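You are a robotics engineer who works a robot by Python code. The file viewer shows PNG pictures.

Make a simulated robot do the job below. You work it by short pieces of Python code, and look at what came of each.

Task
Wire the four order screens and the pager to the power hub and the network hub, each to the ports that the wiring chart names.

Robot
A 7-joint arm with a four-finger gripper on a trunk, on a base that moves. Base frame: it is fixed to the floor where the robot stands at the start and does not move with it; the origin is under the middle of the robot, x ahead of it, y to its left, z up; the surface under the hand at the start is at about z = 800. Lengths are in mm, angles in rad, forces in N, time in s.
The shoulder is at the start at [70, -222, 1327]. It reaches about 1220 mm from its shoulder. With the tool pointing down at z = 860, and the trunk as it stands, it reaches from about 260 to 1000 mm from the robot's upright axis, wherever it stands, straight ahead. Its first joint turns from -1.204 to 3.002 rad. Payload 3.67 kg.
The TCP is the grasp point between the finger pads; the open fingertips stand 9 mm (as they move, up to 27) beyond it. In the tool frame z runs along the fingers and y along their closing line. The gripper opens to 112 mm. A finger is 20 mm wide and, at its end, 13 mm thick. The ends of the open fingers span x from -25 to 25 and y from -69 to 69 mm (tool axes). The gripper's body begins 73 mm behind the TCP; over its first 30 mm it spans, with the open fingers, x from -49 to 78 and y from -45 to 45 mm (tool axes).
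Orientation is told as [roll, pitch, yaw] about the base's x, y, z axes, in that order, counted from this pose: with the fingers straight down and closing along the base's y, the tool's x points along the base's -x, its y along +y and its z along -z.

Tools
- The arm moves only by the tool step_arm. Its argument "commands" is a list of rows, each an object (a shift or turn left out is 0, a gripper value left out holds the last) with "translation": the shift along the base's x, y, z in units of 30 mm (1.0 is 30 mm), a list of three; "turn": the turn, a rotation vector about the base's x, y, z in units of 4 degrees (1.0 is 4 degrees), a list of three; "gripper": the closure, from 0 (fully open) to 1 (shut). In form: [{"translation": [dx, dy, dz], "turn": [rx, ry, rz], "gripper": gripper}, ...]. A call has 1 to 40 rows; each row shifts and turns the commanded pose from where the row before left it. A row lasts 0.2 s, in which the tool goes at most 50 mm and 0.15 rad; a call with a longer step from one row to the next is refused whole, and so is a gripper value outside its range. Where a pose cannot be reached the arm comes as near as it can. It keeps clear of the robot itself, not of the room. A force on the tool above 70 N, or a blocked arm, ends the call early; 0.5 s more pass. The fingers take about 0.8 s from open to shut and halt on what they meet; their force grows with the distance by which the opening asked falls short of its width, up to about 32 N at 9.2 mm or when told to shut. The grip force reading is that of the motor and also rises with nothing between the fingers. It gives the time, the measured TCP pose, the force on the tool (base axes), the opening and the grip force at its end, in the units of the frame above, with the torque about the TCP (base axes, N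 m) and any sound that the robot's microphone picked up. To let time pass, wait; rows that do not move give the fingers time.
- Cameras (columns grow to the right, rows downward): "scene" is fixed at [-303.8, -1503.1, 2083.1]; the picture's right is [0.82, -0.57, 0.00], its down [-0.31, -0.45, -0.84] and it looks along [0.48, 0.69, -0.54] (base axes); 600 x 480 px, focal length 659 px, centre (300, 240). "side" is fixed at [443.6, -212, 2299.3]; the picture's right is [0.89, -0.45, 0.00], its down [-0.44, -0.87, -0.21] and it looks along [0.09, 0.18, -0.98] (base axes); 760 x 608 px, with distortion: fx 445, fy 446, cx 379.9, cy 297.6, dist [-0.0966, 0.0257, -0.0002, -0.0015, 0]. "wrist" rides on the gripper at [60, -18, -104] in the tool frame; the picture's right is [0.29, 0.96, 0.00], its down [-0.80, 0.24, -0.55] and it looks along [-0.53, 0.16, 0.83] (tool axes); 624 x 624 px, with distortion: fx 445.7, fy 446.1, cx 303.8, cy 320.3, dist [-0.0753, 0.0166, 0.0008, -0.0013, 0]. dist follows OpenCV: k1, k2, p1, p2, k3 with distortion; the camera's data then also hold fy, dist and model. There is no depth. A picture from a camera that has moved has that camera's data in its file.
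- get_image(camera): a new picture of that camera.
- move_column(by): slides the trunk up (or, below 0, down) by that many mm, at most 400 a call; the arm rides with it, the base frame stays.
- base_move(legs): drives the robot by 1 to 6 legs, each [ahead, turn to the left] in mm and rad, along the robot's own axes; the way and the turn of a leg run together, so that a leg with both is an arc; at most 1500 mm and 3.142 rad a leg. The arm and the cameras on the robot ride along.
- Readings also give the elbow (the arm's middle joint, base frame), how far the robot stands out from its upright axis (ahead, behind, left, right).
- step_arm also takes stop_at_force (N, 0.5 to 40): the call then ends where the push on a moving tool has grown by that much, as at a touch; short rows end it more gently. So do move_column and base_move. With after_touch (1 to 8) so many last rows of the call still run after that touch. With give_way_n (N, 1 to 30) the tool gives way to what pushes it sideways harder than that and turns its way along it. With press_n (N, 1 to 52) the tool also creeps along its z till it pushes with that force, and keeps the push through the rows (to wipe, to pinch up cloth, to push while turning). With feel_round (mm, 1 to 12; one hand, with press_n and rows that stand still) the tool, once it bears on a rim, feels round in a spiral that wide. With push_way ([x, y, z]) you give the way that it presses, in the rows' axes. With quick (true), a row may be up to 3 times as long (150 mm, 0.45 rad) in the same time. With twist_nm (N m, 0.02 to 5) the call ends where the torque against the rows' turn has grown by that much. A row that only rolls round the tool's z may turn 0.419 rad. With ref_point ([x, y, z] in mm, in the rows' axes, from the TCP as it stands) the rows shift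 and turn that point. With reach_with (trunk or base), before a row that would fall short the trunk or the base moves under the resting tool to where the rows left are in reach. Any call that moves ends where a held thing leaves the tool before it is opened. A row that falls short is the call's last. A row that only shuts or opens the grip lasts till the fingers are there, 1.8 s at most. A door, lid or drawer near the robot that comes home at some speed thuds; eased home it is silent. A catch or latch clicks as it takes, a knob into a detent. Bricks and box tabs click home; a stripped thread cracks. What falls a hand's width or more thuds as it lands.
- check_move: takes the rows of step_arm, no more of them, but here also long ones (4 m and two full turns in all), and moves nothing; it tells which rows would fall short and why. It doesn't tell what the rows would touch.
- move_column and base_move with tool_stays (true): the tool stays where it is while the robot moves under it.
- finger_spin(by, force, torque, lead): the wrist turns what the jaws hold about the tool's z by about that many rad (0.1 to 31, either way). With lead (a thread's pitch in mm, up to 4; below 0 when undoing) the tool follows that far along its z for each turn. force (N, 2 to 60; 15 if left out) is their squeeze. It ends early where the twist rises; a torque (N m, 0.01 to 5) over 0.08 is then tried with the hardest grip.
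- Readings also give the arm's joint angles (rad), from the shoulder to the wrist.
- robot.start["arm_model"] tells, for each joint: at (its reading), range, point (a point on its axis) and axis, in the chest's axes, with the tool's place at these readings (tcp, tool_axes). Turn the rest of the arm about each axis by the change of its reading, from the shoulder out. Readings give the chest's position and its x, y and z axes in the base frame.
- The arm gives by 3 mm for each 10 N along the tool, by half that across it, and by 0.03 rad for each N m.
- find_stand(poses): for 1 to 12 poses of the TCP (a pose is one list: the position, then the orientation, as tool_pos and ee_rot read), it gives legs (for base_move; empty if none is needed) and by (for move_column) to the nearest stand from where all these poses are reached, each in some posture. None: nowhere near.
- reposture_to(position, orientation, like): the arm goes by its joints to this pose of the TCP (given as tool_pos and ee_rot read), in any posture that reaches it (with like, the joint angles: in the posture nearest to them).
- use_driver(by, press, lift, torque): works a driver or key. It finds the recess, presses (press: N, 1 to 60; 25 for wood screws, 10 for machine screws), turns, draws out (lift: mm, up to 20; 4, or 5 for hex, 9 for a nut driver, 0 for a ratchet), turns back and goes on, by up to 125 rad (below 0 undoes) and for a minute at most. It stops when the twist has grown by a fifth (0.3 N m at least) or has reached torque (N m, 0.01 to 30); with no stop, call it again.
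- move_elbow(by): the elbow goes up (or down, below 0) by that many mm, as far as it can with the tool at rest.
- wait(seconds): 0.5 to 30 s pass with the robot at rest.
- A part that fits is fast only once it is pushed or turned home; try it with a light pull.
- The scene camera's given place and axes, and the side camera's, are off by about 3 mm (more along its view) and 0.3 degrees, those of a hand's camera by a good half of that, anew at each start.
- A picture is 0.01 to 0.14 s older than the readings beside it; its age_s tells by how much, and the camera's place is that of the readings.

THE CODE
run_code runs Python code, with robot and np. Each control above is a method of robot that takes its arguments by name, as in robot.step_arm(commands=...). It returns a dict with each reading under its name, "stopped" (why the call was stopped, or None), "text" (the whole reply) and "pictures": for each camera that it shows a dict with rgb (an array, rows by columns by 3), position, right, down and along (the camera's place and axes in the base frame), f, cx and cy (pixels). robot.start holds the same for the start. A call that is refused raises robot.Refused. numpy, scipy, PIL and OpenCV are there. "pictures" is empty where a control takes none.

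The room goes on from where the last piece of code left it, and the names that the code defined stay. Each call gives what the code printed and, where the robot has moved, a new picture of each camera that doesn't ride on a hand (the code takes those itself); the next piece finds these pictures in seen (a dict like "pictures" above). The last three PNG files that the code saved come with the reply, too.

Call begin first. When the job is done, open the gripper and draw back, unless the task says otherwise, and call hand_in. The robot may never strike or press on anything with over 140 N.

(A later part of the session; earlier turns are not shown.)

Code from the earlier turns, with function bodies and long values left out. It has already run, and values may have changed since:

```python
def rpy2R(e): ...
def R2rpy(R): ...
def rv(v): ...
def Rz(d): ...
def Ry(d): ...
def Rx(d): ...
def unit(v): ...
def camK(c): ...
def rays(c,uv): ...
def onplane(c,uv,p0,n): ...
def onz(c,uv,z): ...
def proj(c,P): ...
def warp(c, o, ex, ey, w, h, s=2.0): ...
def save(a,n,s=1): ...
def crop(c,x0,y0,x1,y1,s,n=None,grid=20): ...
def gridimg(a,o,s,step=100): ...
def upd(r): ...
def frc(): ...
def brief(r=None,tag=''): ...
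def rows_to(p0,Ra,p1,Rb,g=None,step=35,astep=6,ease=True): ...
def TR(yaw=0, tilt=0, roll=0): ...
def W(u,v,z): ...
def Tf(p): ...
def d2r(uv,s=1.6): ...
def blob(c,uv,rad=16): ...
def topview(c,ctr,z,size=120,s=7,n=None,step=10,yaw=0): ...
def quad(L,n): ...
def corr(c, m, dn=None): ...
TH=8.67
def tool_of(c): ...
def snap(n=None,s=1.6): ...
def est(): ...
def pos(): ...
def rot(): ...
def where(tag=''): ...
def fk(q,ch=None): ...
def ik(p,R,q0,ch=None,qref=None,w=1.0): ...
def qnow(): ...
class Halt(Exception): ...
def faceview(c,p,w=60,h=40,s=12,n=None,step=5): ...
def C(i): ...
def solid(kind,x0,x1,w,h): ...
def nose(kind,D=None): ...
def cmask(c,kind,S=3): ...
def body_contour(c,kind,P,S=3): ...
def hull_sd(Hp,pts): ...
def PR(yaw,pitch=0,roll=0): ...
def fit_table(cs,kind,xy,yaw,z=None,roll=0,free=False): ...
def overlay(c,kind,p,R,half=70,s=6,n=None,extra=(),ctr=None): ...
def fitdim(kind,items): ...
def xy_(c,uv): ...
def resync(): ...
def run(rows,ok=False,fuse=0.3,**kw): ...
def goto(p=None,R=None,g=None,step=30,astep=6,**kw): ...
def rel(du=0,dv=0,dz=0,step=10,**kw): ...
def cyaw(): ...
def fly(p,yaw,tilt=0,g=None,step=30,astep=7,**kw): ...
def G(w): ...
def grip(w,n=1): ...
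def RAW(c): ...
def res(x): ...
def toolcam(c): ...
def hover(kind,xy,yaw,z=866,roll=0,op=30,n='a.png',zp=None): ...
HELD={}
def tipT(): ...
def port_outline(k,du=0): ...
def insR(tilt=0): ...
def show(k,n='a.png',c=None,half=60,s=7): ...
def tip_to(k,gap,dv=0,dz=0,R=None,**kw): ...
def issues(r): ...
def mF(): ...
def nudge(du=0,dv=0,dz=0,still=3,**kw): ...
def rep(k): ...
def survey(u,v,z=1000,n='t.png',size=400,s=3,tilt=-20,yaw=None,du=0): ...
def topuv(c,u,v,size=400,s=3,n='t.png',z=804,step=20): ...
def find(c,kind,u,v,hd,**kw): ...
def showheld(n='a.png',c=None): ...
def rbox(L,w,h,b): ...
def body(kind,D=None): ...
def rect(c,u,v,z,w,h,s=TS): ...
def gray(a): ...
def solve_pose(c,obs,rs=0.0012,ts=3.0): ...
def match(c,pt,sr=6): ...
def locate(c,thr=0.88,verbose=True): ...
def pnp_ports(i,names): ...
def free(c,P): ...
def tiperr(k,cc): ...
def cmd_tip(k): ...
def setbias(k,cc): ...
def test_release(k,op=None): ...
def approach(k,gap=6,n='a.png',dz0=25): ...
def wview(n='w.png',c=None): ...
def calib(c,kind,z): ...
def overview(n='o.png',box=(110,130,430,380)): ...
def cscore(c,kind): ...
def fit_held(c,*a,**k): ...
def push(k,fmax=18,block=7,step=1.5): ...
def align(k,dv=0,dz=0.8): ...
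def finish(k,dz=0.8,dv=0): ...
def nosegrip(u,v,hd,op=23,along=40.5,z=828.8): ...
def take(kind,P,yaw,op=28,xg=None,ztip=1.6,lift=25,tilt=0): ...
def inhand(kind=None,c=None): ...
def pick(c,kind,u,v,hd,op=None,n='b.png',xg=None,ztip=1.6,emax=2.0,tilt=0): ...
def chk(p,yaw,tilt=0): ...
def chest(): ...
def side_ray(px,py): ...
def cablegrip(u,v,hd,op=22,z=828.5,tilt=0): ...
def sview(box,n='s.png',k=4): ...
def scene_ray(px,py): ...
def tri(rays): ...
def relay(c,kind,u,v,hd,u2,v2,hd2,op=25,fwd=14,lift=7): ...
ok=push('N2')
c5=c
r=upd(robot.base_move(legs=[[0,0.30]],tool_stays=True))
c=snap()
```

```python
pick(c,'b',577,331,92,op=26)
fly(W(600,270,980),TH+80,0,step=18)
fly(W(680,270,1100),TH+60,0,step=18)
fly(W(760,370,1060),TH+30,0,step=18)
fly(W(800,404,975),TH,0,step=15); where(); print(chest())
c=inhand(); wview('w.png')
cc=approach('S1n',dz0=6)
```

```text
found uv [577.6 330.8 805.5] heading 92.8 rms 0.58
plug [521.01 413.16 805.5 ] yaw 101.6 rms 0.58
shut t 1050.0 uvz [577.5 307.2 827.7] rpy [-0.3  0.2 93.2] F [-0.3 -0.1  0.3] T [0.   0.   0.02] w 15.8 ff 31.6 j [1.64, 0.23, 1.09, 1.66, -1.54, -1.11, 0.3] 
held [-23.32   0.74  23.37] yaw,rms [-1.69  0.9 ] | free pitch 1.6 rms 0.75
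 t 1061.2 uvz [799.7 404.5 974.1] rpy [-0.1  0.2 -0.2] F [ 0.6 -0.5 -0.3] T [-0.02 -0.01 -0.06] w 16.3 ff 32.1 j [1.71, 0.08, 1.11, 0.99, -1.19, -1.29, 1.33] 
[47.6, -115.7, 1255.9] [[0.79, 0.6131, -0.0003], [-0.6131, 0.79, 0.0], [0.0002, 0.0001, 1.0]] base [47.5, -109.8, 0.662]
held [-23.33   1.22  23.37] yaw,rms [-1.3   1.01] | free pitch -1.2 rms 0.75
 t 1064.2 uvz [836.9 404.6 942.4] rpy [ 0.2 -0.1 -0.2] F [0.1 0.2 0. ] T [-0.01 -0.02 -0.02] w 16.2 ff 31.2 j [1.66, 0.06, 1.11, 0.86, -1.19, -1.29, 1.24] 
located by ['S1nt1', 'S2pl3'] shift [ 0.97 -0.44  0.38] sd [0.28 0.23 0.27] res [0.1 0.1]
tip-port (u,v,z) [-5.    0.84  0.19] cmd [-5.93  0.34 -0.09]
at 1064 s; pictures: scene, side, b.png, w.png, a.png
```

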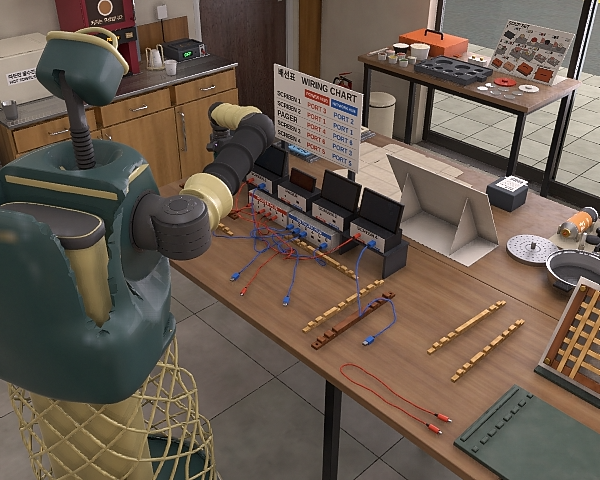

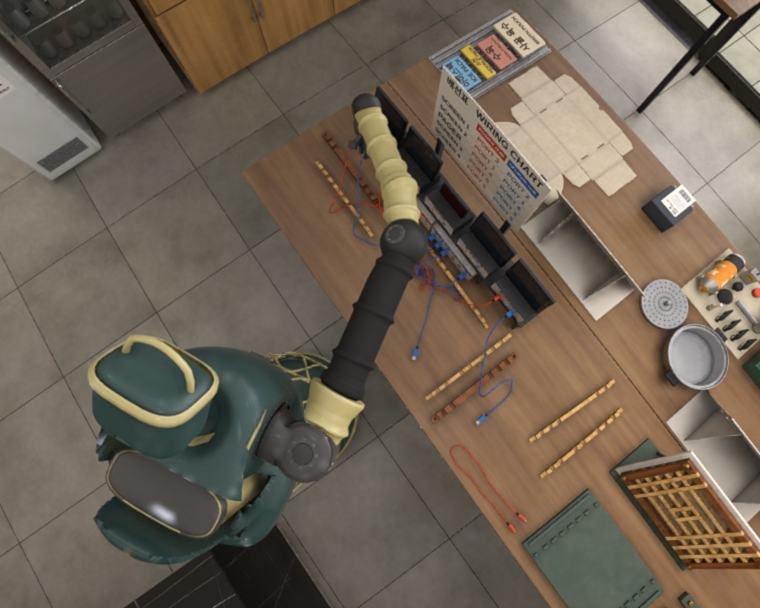

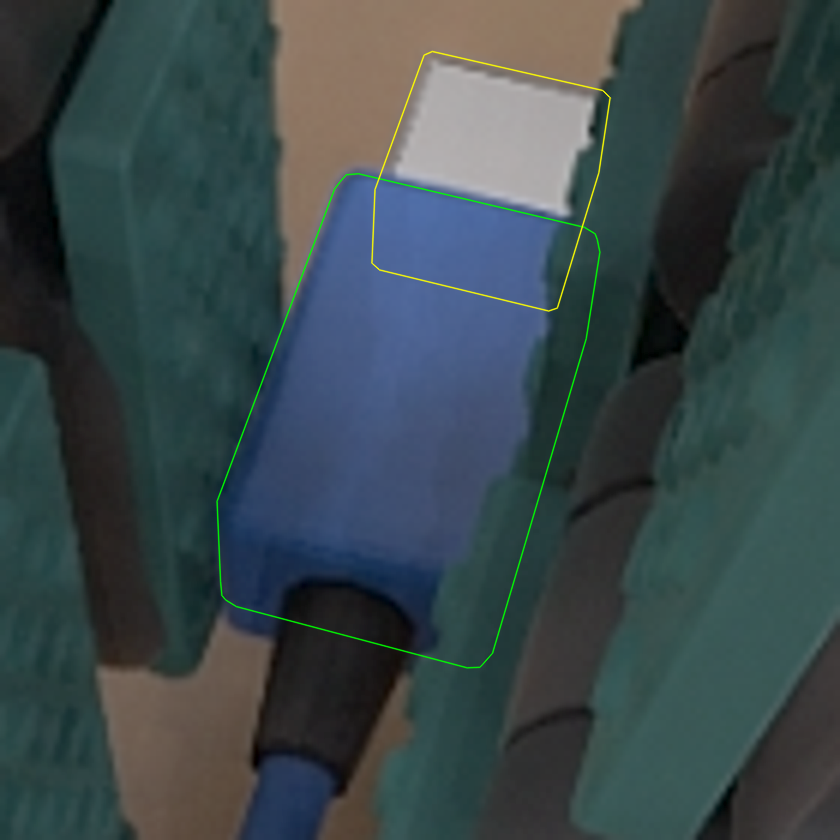

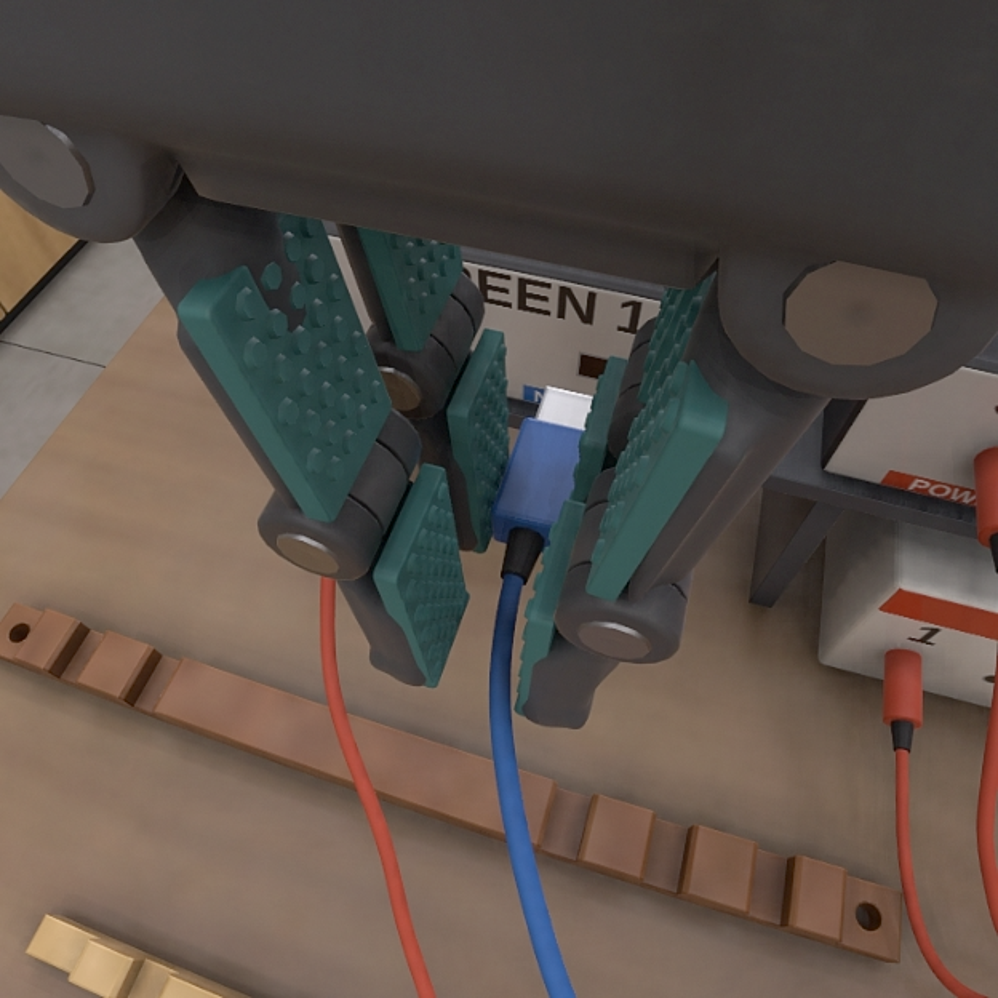

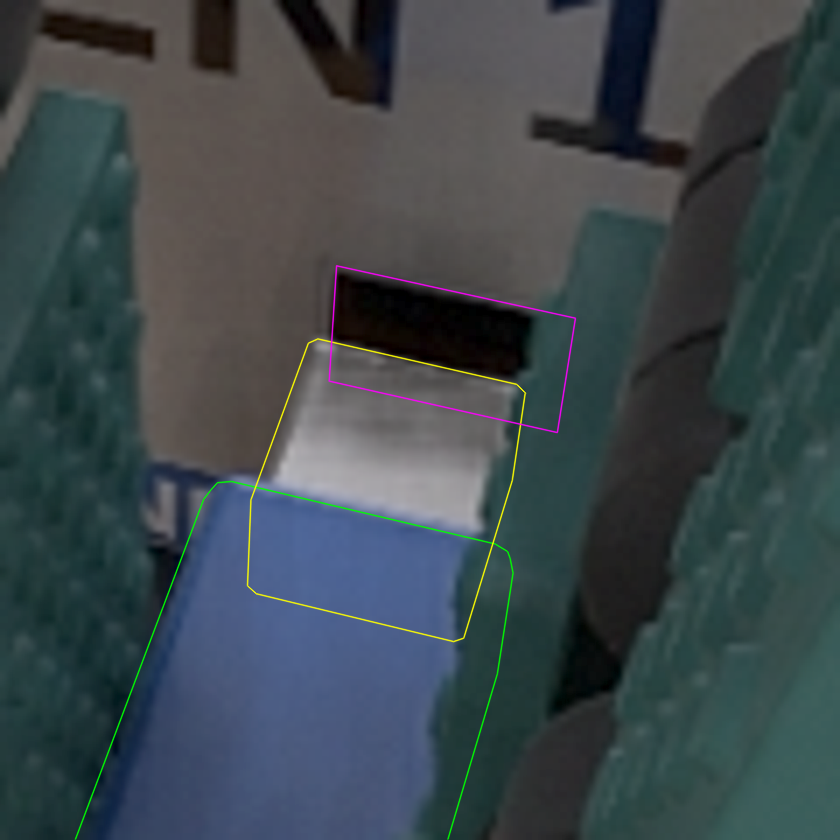

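```python
finish('S1n',dz=0.5,dv=0.1)
fly(W(780,390,1010),TH,5,g=G(60))
c=survey(680,260,1100,size=600,s=1.7); wview('w.png')
```

```text
>> ['heard: snap']
  (off by [-7.09  1.46  0.27] [-0.14  0.83 -0.12] )
-1.0:(-0 -0 -0) 0.4:(-0 -0 -1) 1.3:(-2 -0 -2) 2.2:(-3 -0 -2) 3.8:(-3 1 -2) 4.7:(-5 1 -2) 5.7:(-6 1 -2) 6.7:(-7 -1 -2) 7.2:(-10 1 -1) 9.5:(-8 0 -3)* 10.8:(-8 1 -2) 11.1:(-11 -0 -1) 11.0:(-15 -1 -2) 10.9:(-20 -2 -1)
pull test F [ 2.6  3.8 -2.9] tip [11.1 -0.  -0.4]
released t 1080.9 uvz [836.6 402.8 974. ] rpy [ 0.1 -0.1  0.1] F [0.1 0.2 0.2] T [-0.01 -0.01 -0.04] w 21.8 ff 0.1 j [1.72, 0.06, 1.09, 0.88, -1.14, -1.31, 1.23]
at 1085 s; pictures: scene, side, t.png, w.png
```

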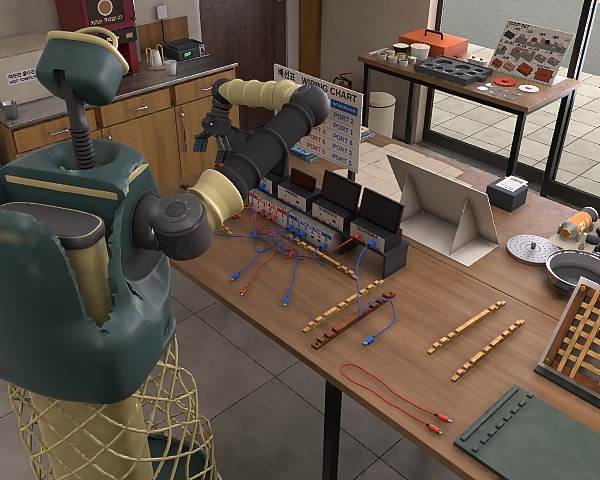

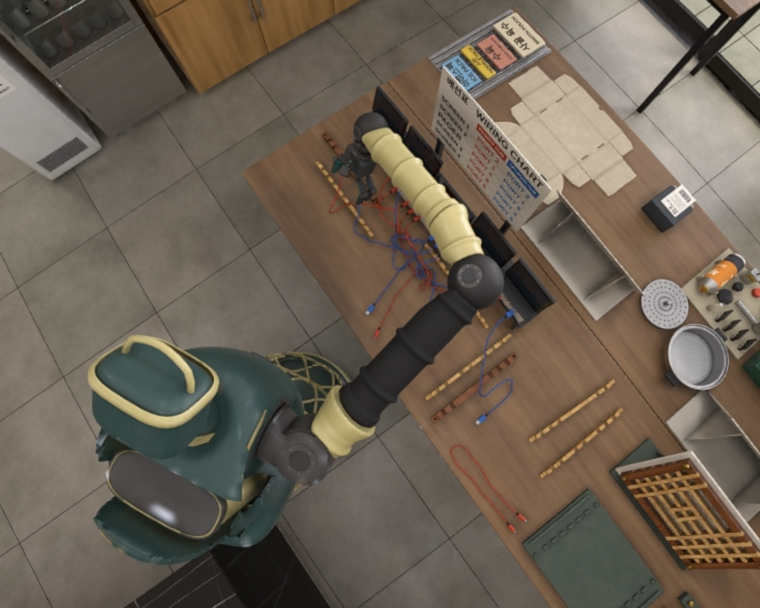

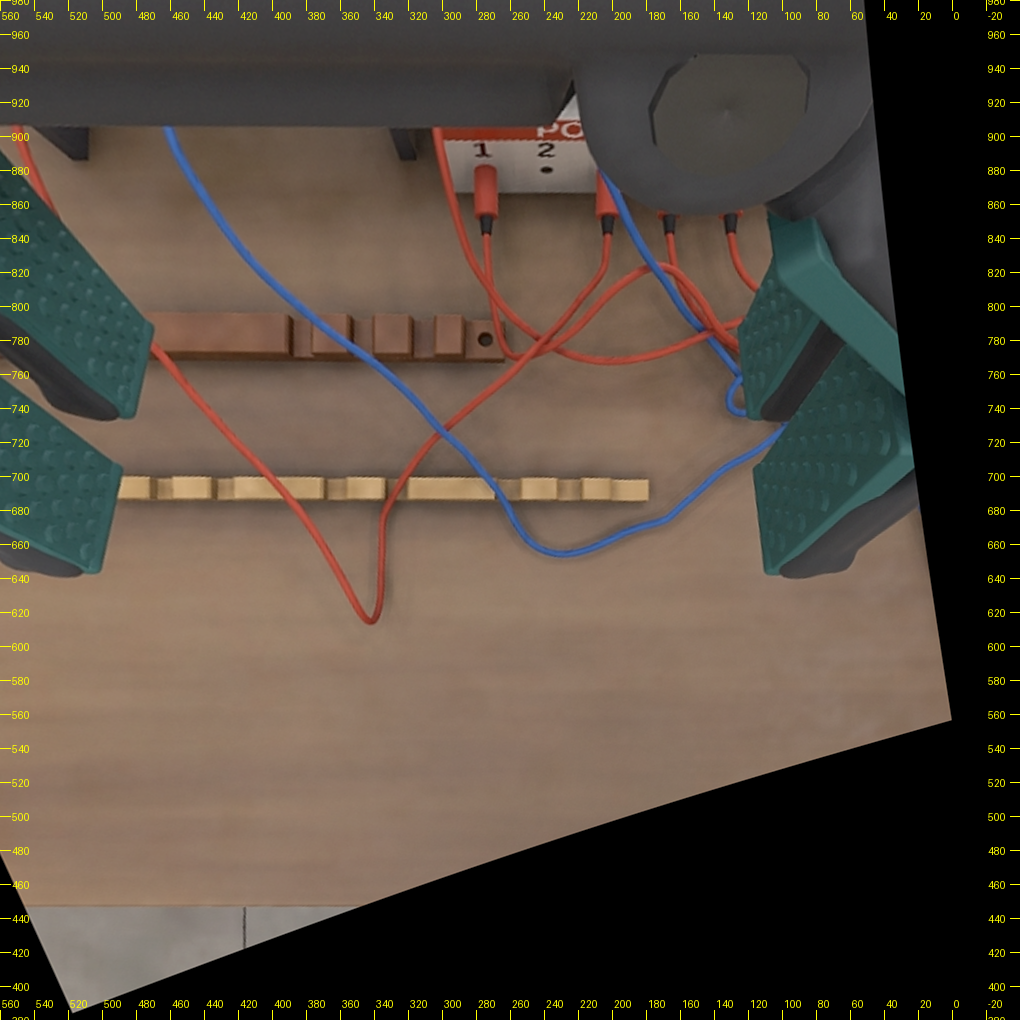

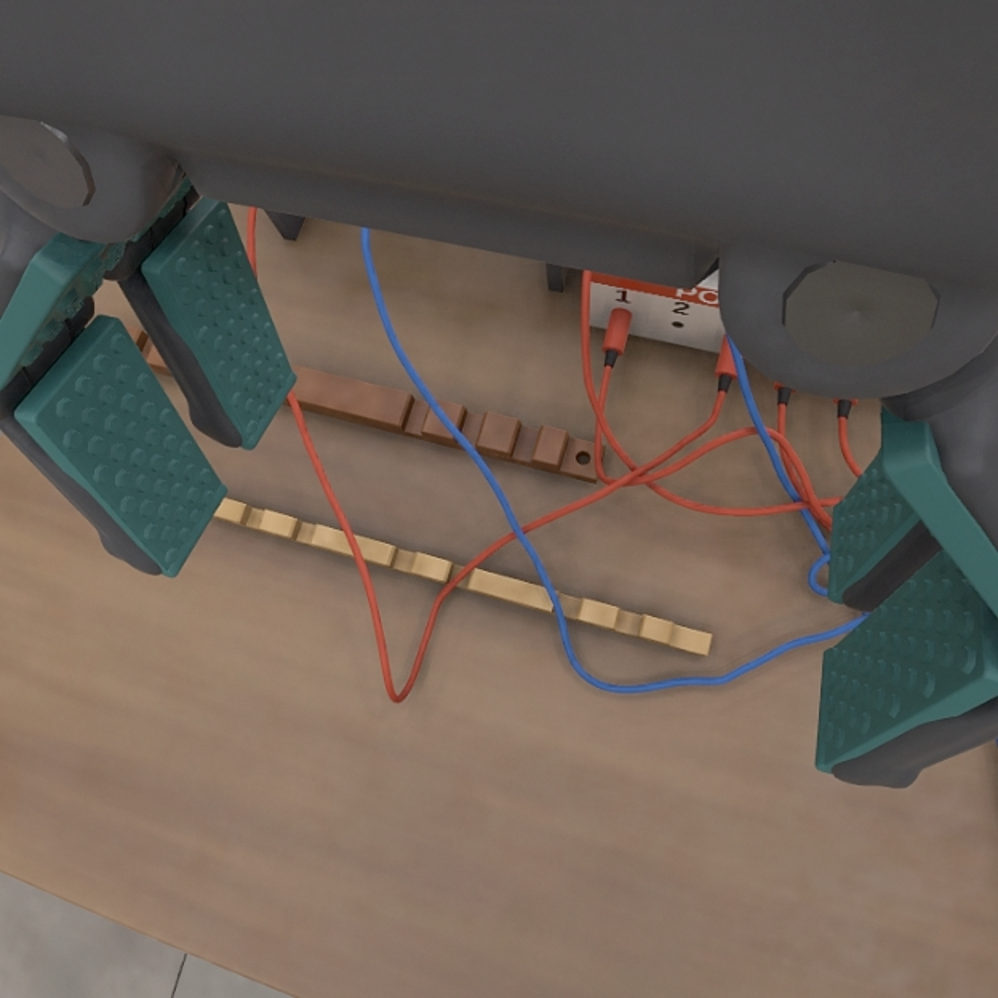

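```python
fly(W(600,0,1100),TH,0,g=G(60))
r=upd(robot.base_move(legs=[[0,-0.56]],tool_stays=True)); resync(); print(r['stopped'],chest(),r['elbow']); where()
c=survey(620,-600,1100,size=560,s=1.9); wview('w.png'); where(); print(chest())
```

```text
None [47.0, -115.9, 1250.9] [[0.9953, 0.0963, -0.0001], [-0.0963, 0.9953, 0.0002], [0.0001, -0.0002, 1.0]] base [46.5, -114.2, 0.095] [601.9, -361.1, 1481.0]
 t 1093.0 uvz [ 598.4   -2.9 1100.1] rpy [-0.2  0.  -0.4] F [ 0.7  0.7 -0.2] T [-0.01  0.   -0.02] w 59.9 ff 0.0 j [2.06, 0.22, 1.22, 1.95, -1.19, -1.2, 1.52] 
 t 1097.9 uvz [ 621.4 -600.3 1099.7] rpy [ 0.2 20.1 -0. ] F [ 0.2 -0.4 -0.2] T [-0.04  0.02  0.  ] w 111.9 ff 0.1 j [2.15, 1.15, 0.95, 1.84, -1.19, -1.73, 0.56] 
[48.1, -117.1, 1251.6] [[0.9953, 0.0965, -0.0002], [-0.0965, 0.9953, 0.0008], [0.0003, -0.0008, 1.0]] base [46.5, -114.2, 0.095]
at 1098 s; pictures: scene, side, t.png, w.png
```

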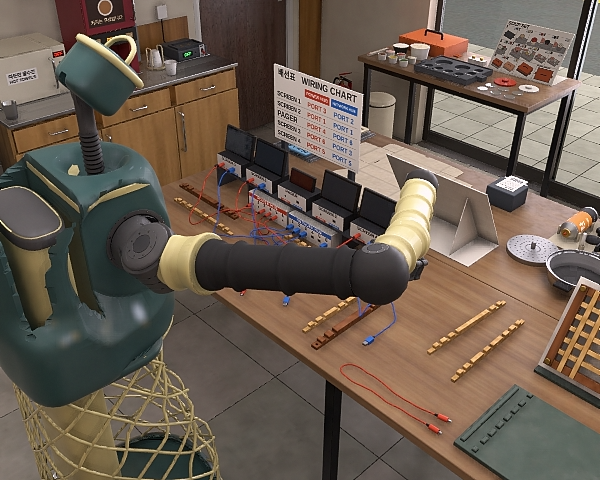

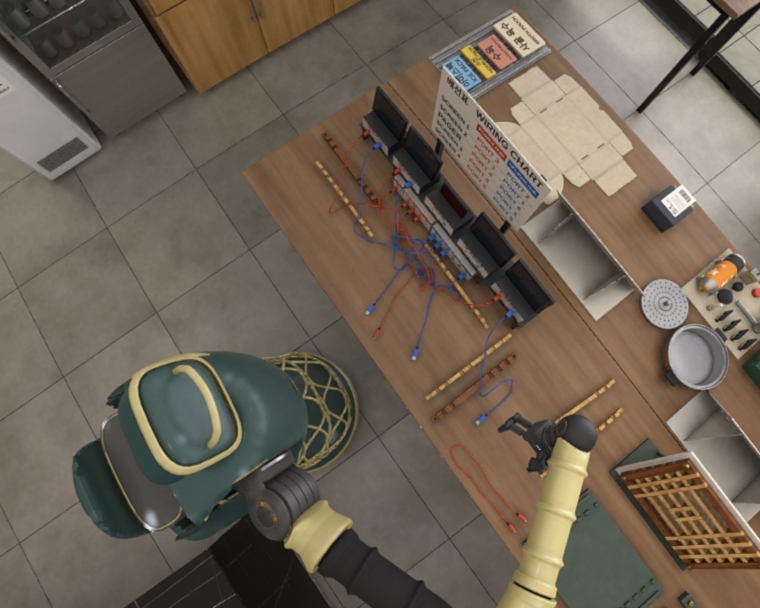

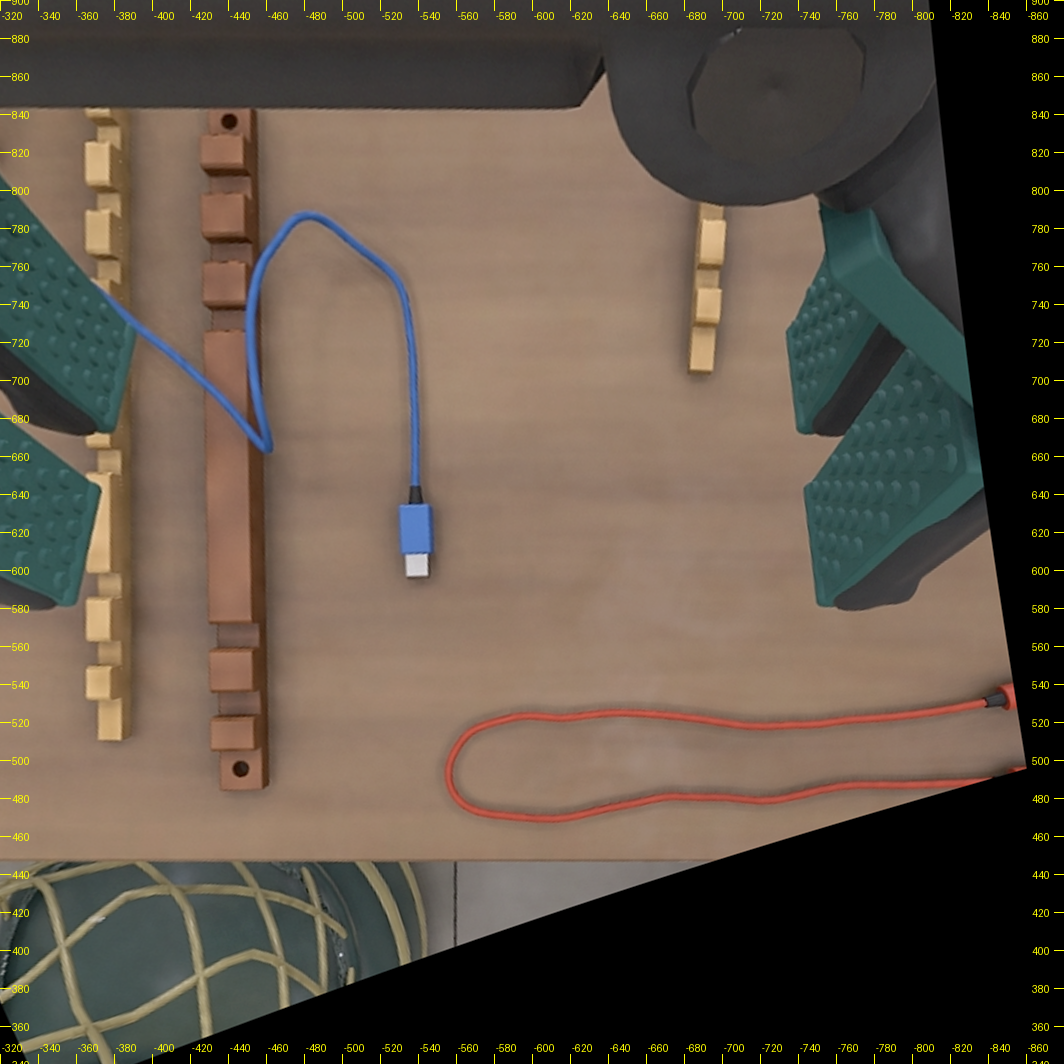

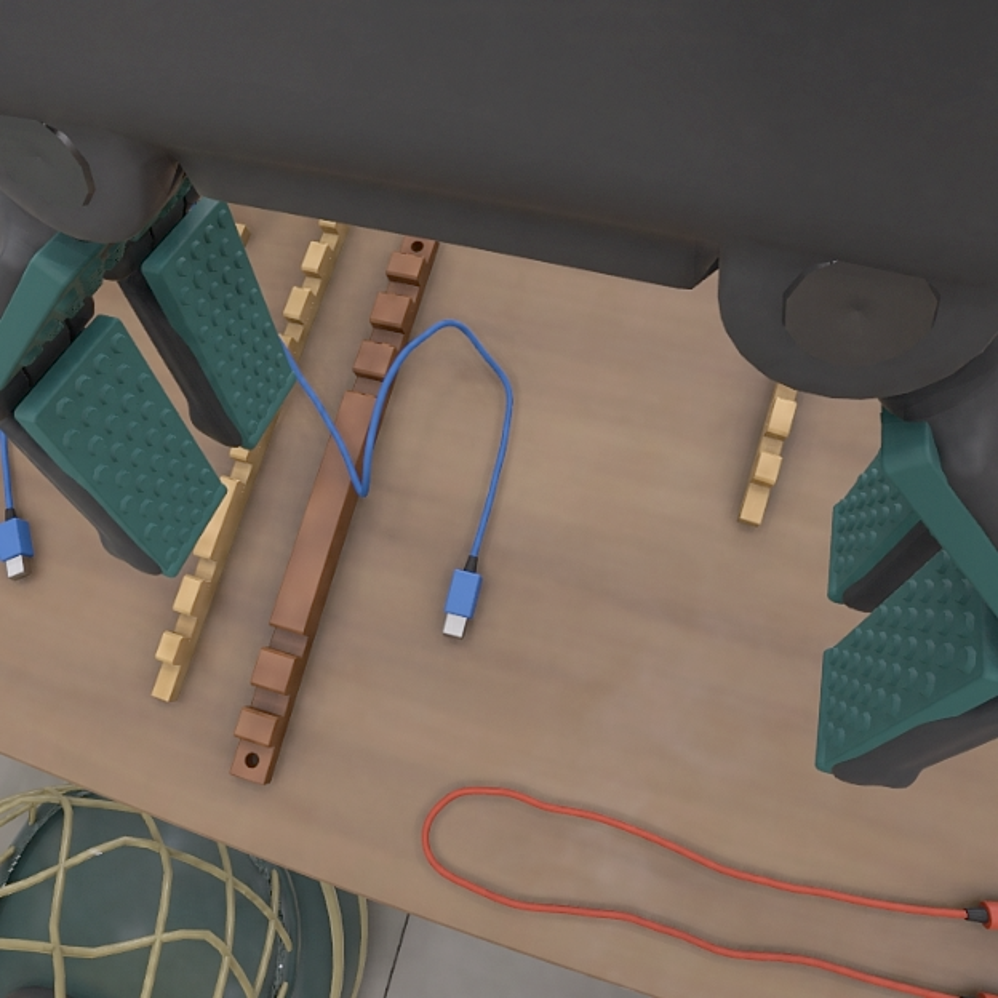

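```python
c6=c
fly(W(640,-540,1000),TH+120,0,g=G(60))
pick(c6,'b',621,-539,181,op=26); where()
fly(W(690,-530,960),TH+160,0,step=15)
fly(W(700,-470,1130),TH+110,0,step=18)
fly(W(690,-380,1240),TH+70,0,step=18)
overview('o.png',(280,180,460,380))
fly(W(680,-230,1230),TH+40,0,step=18); where()
overview('o2.png',(280,180,460,380))
```

```text
found uv [ 621.7 -539.2  805.5] heading 182.3 rms 0.5
plug [ 694.37 -439.24  805.5 ] yaw 191.2 rms 0.73
shut t 1109.5 uvz [ 642.8 -537.5  829.4] rpy [  -0.1   -0.  -177.3] F [-0.5  0.7  1.5] T [0.01 0.05 0.01] w 15.9 ff 31.8 j [1.76, 1.1, 0.89, 1.95, -1.68, -1.07, -2.4] 
held [-20.88   0.5   23.47] yaw,rms [-1.96  0.71] | free pitch -1.5 rms 0.64
 t 1110.9 uvz [ 641.7 -538.4  852.9] rpy [  -0.     0.1 -177.3] F [ 0.1 -0.4 -0.5] T [0.02 0.01 0.  ] w 15.9 ff 31.7 j [1.77, 1.12, 0.93, 1.97, -1.67, -1.11, -2.4] 
 t 1121.6 uvz [ 679.6 -230.3 1228.6] rpy [-0.3  0.2 40. ] F [ 0.1 -0.5  0.6] T [-0.01  0.02  0.01] w 15.9 ff 31.9 j [2.27, 0.59, 1.1, 1.92, -1.04, -1.36, 0.38]
at 1122 s; pictures: scene, side, b.png, o.png, o2.png
```

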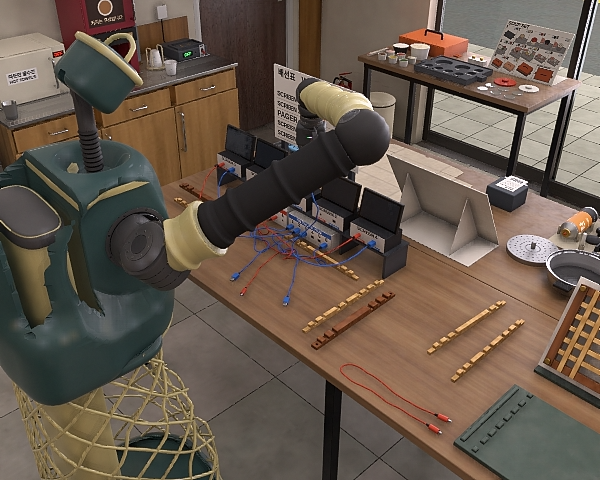

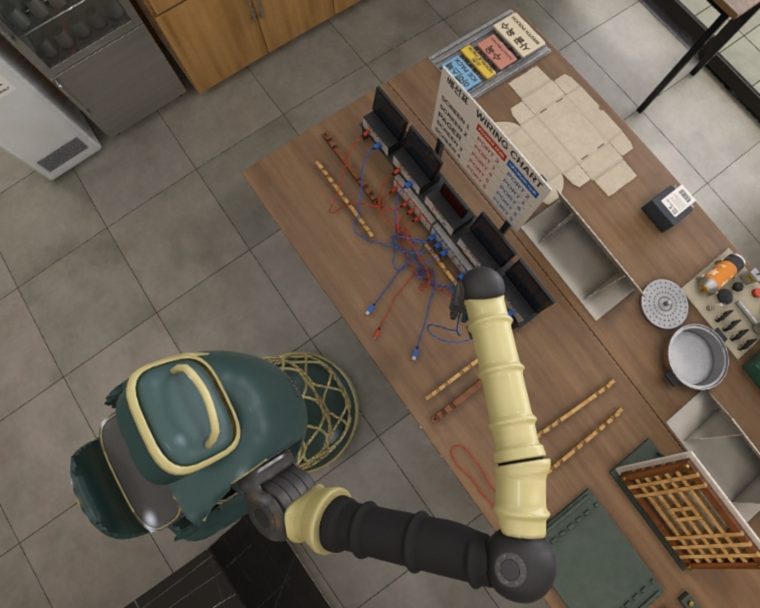

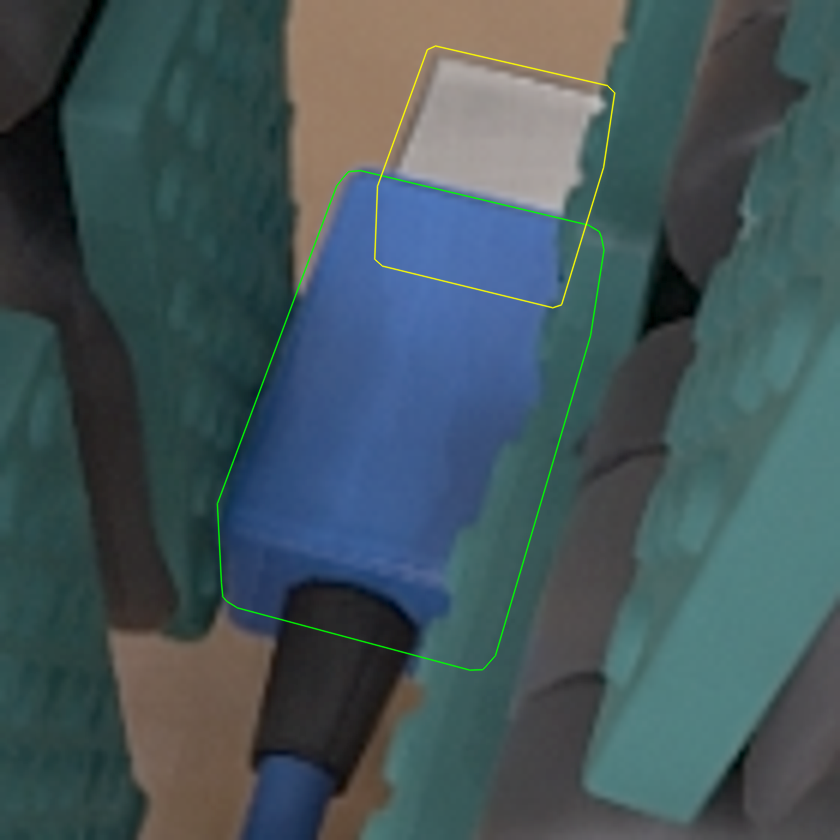

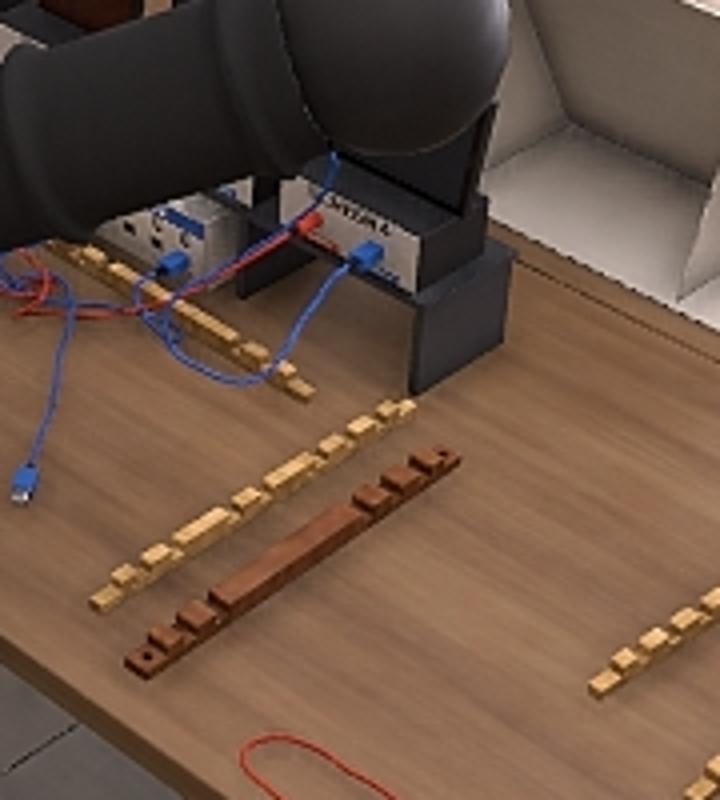

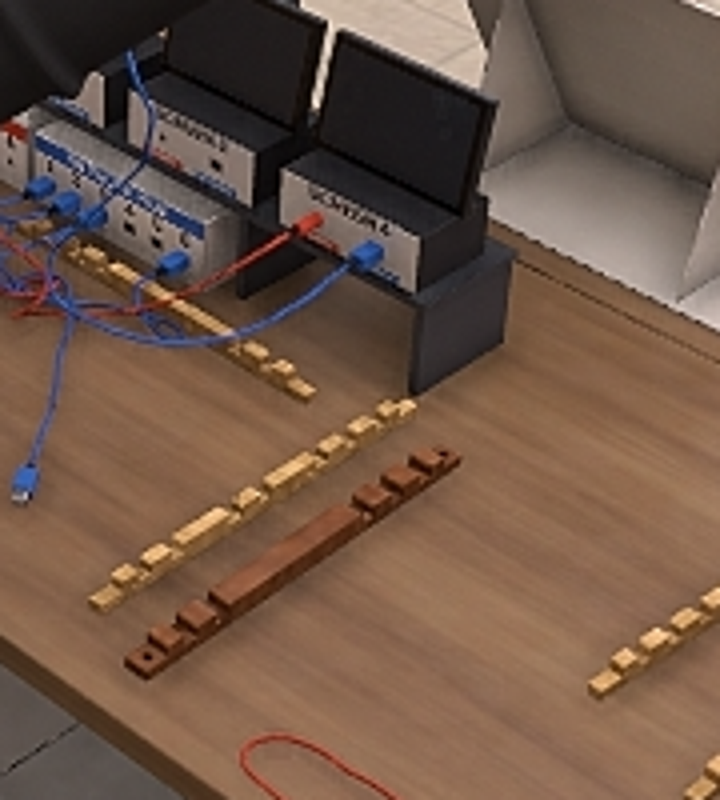

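```python
fly(W(750,-240,1130),TH+10,0,step=15)
fly(W(770,-190,1000),TH,0,step=15)
fly(W(790,-100,960),TH,0,step=15)
fly(W(806,-87,905),TH,0,step=12); where()
c=inhand(); showheld('b.png',c); wview('w.png'); overview('o.png',(230,180,410,380))
```

```text
t 1131.1 uvz [805.7 -87.3 904.1] rpy [ 0.2 -0.  -0.2] F [ 0.5 -0.5 -0.1] T [-0.03  0.   -0.01] w 15.9 ff 31.8 j [1.85, 0.17, 0.89, 1.52, -1.2, -0.98, 1.09] 
held [-20.92   0.66  23.48] yaw,rms [-0.13  1.26] | free pitch -0.5 rms 1.26
(fit not used)
at 1131 s; pictures: scene, side, b.png, w.png, o.png
```

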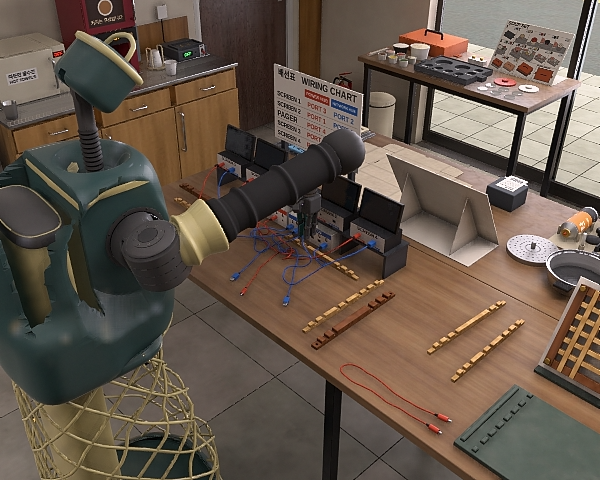

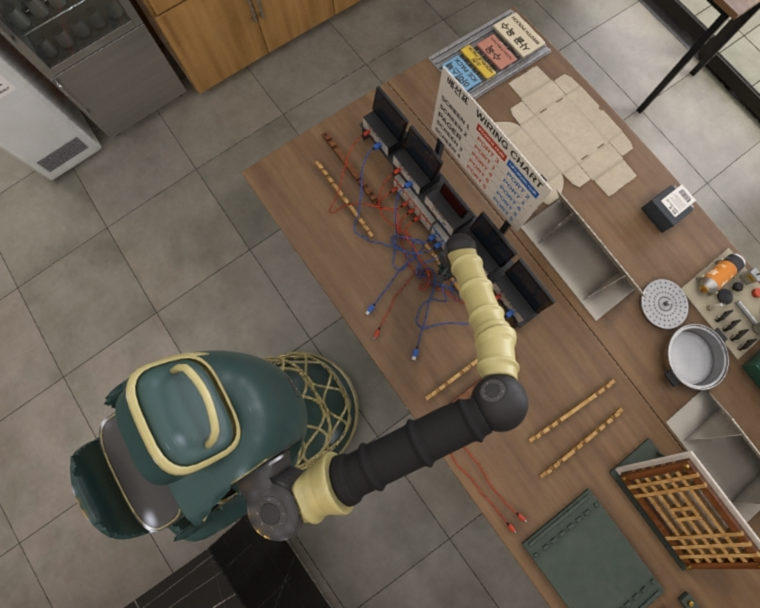

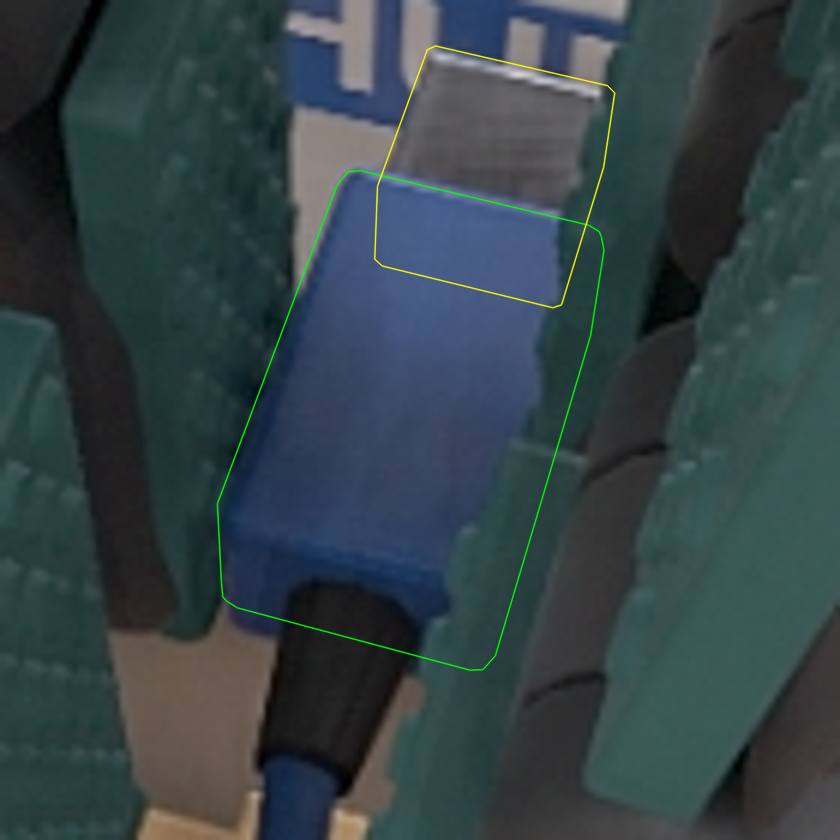

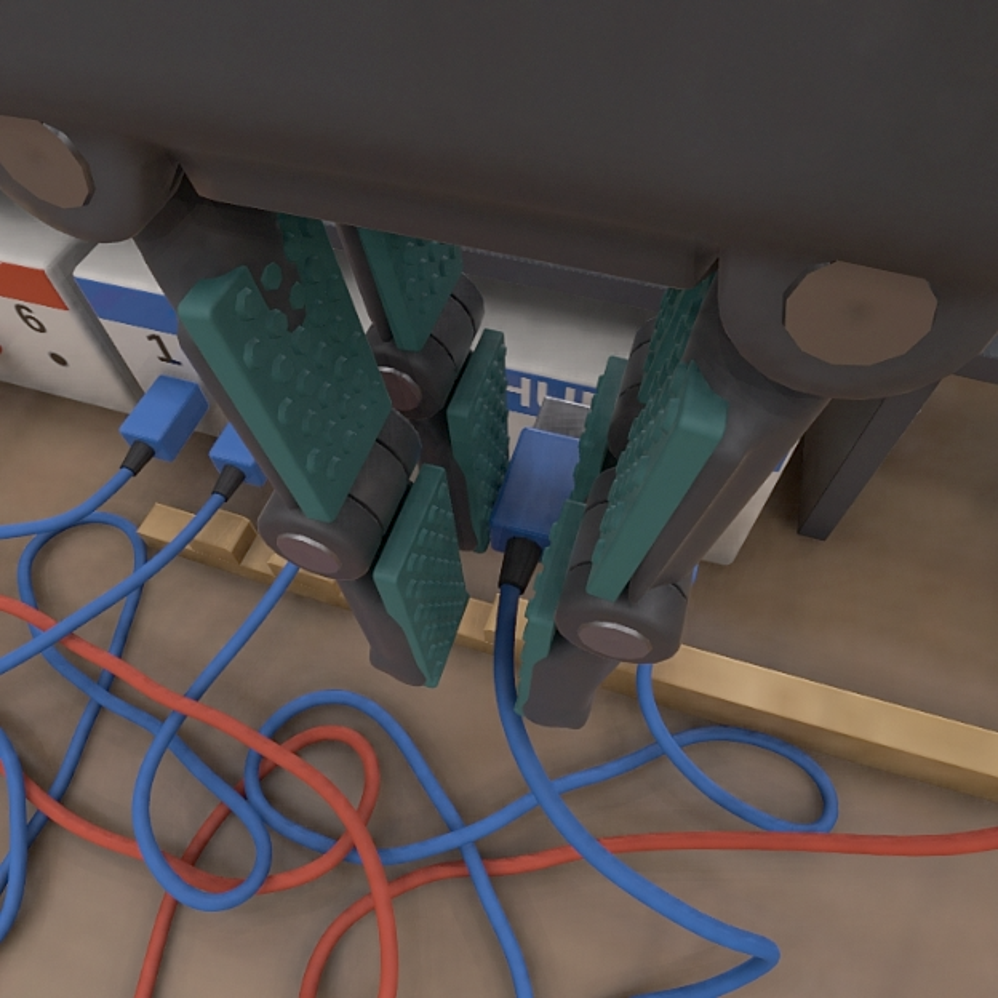

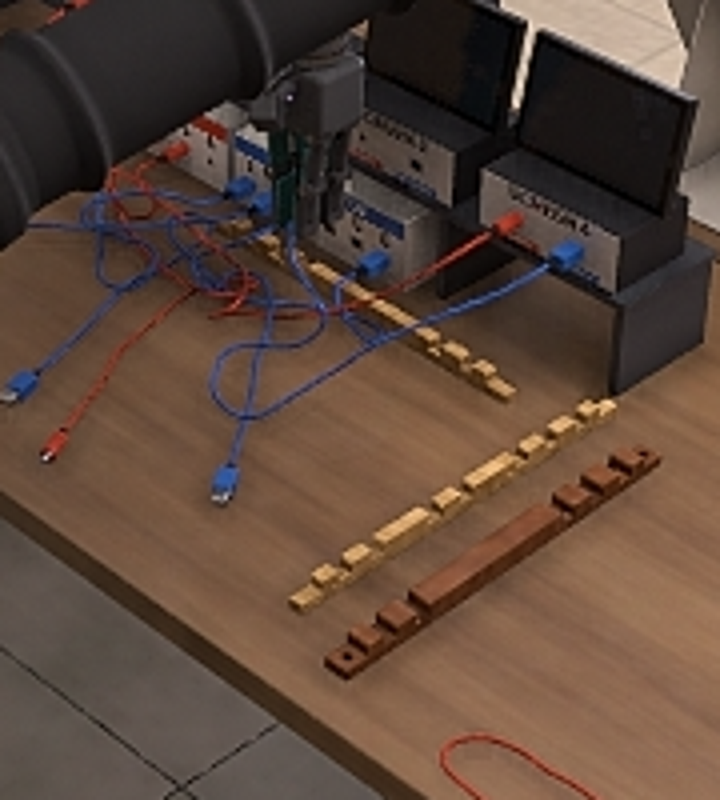

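```python
cc=approach('N5',dz0=20)
```

```text
t 1134.6 uvz [818.4 -86.9 849.4] rpy [ 0.2 -0.1  0.3] F [0.7 0.3 0.1] T [0.   0.   0.01] w 15.9 ff 31.8 j [1.78, 0.14, 0.87, 1.44, -1.22, -0.95, 1.06] 
located by ['N5d'] shift [ 1.27 -0.17  1.23] sd [2.15 0.42 2.11] res [0.]
tip-port (u,v,z) [-5.86  0.88  1.  ] cmd [-6.22  0.32 -0.09]
at 1135 s; pictures: scene, side, a.png
```

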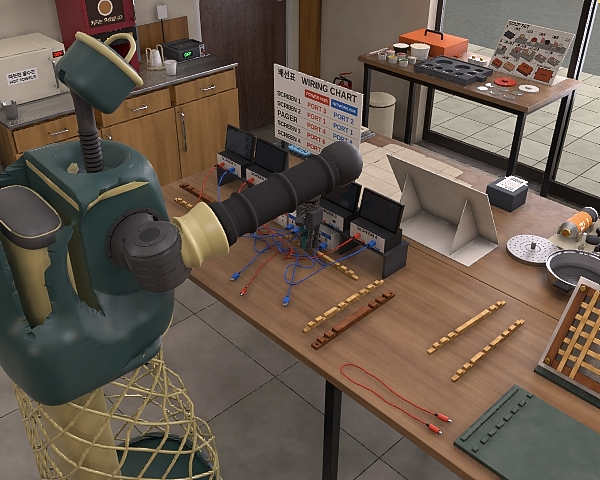

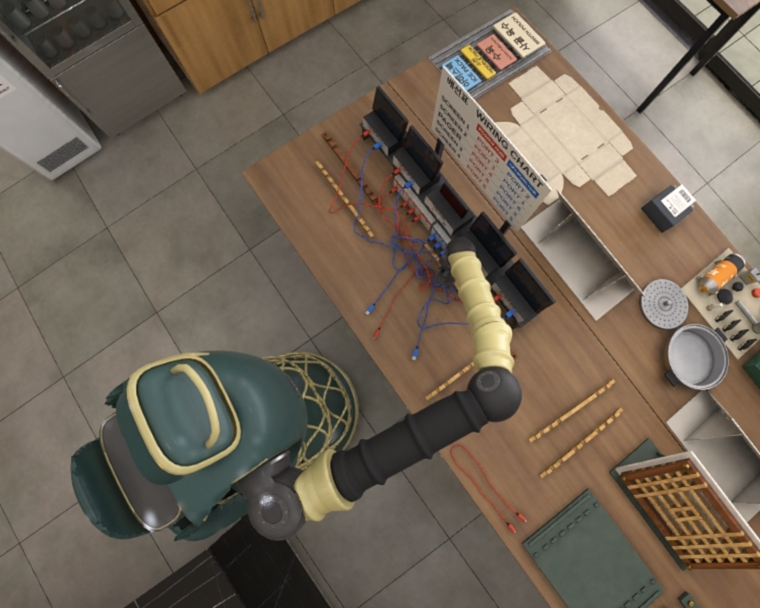

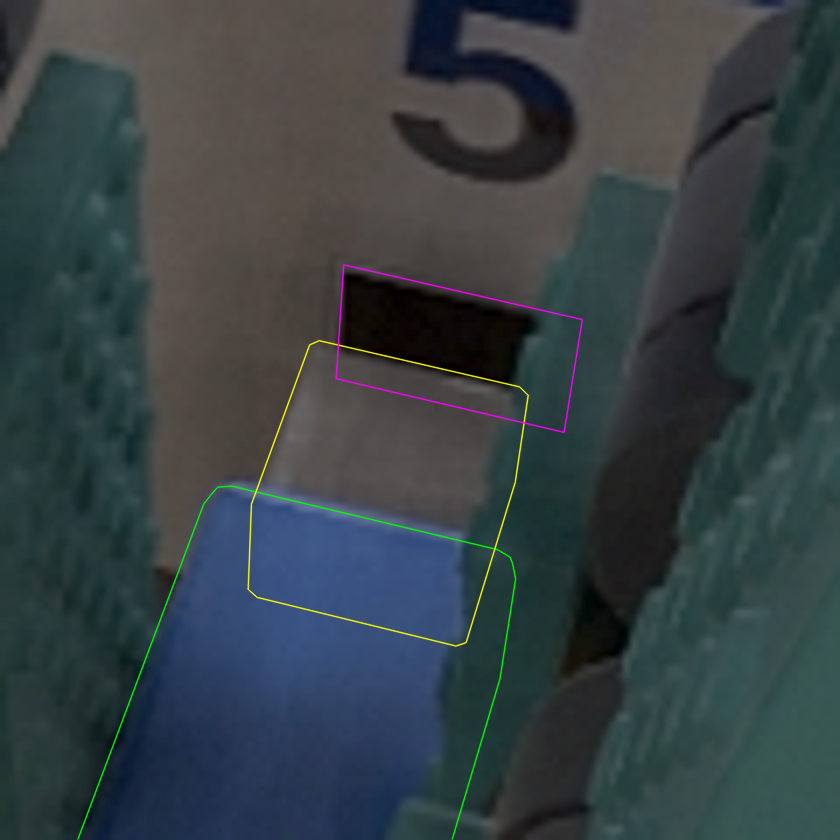

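```python
align('N5',0,0.8); ok=push('N5')
if ok: test_release('N5',op=21)
else:
    c=snap(); cc=locate(c,0.8); show('N5',c=cc or c,half=45,s=9); where()
if ok:
    fly(W(780,-90,980),TH,0,g=G(60))
    c=survey(650,-110,1100,size=560,s=1.9); wview('w.png')
```

```text
>> ['heard: snap']
-1.2:(-1 -0 1) -0.2:(-2 0 0) 0.8:(-3 -1 1) 2.3:(-3 0 2) 3.2:(-5 0 3) 3.8:(-7 -1 3) 4.5:(-9 -1 3) 6.3:(-8 -0 3) 7.9:(-8 -1 2)* 8.7:(-10 -0 3) 8.4:(-15 -0 3) 7.7:(-20 0 4)
pull test F [4.  2.9 0.9] tip [10.2  0.1  1.5]
released t 1149.6 uvz [818.4 -86.8 882.1] rpy [-0.1 -0.1  0.4] F [ 0.6 -0.9 -0.2] T [ 0.    0.01 -0.01] w 20.8 ff 0.1 j [1.82, 0.15, 0.88, 1.47, -1.2, -0.98, 1.06]
at 1153 s; pictures: scene, side, t.png, w.png
```

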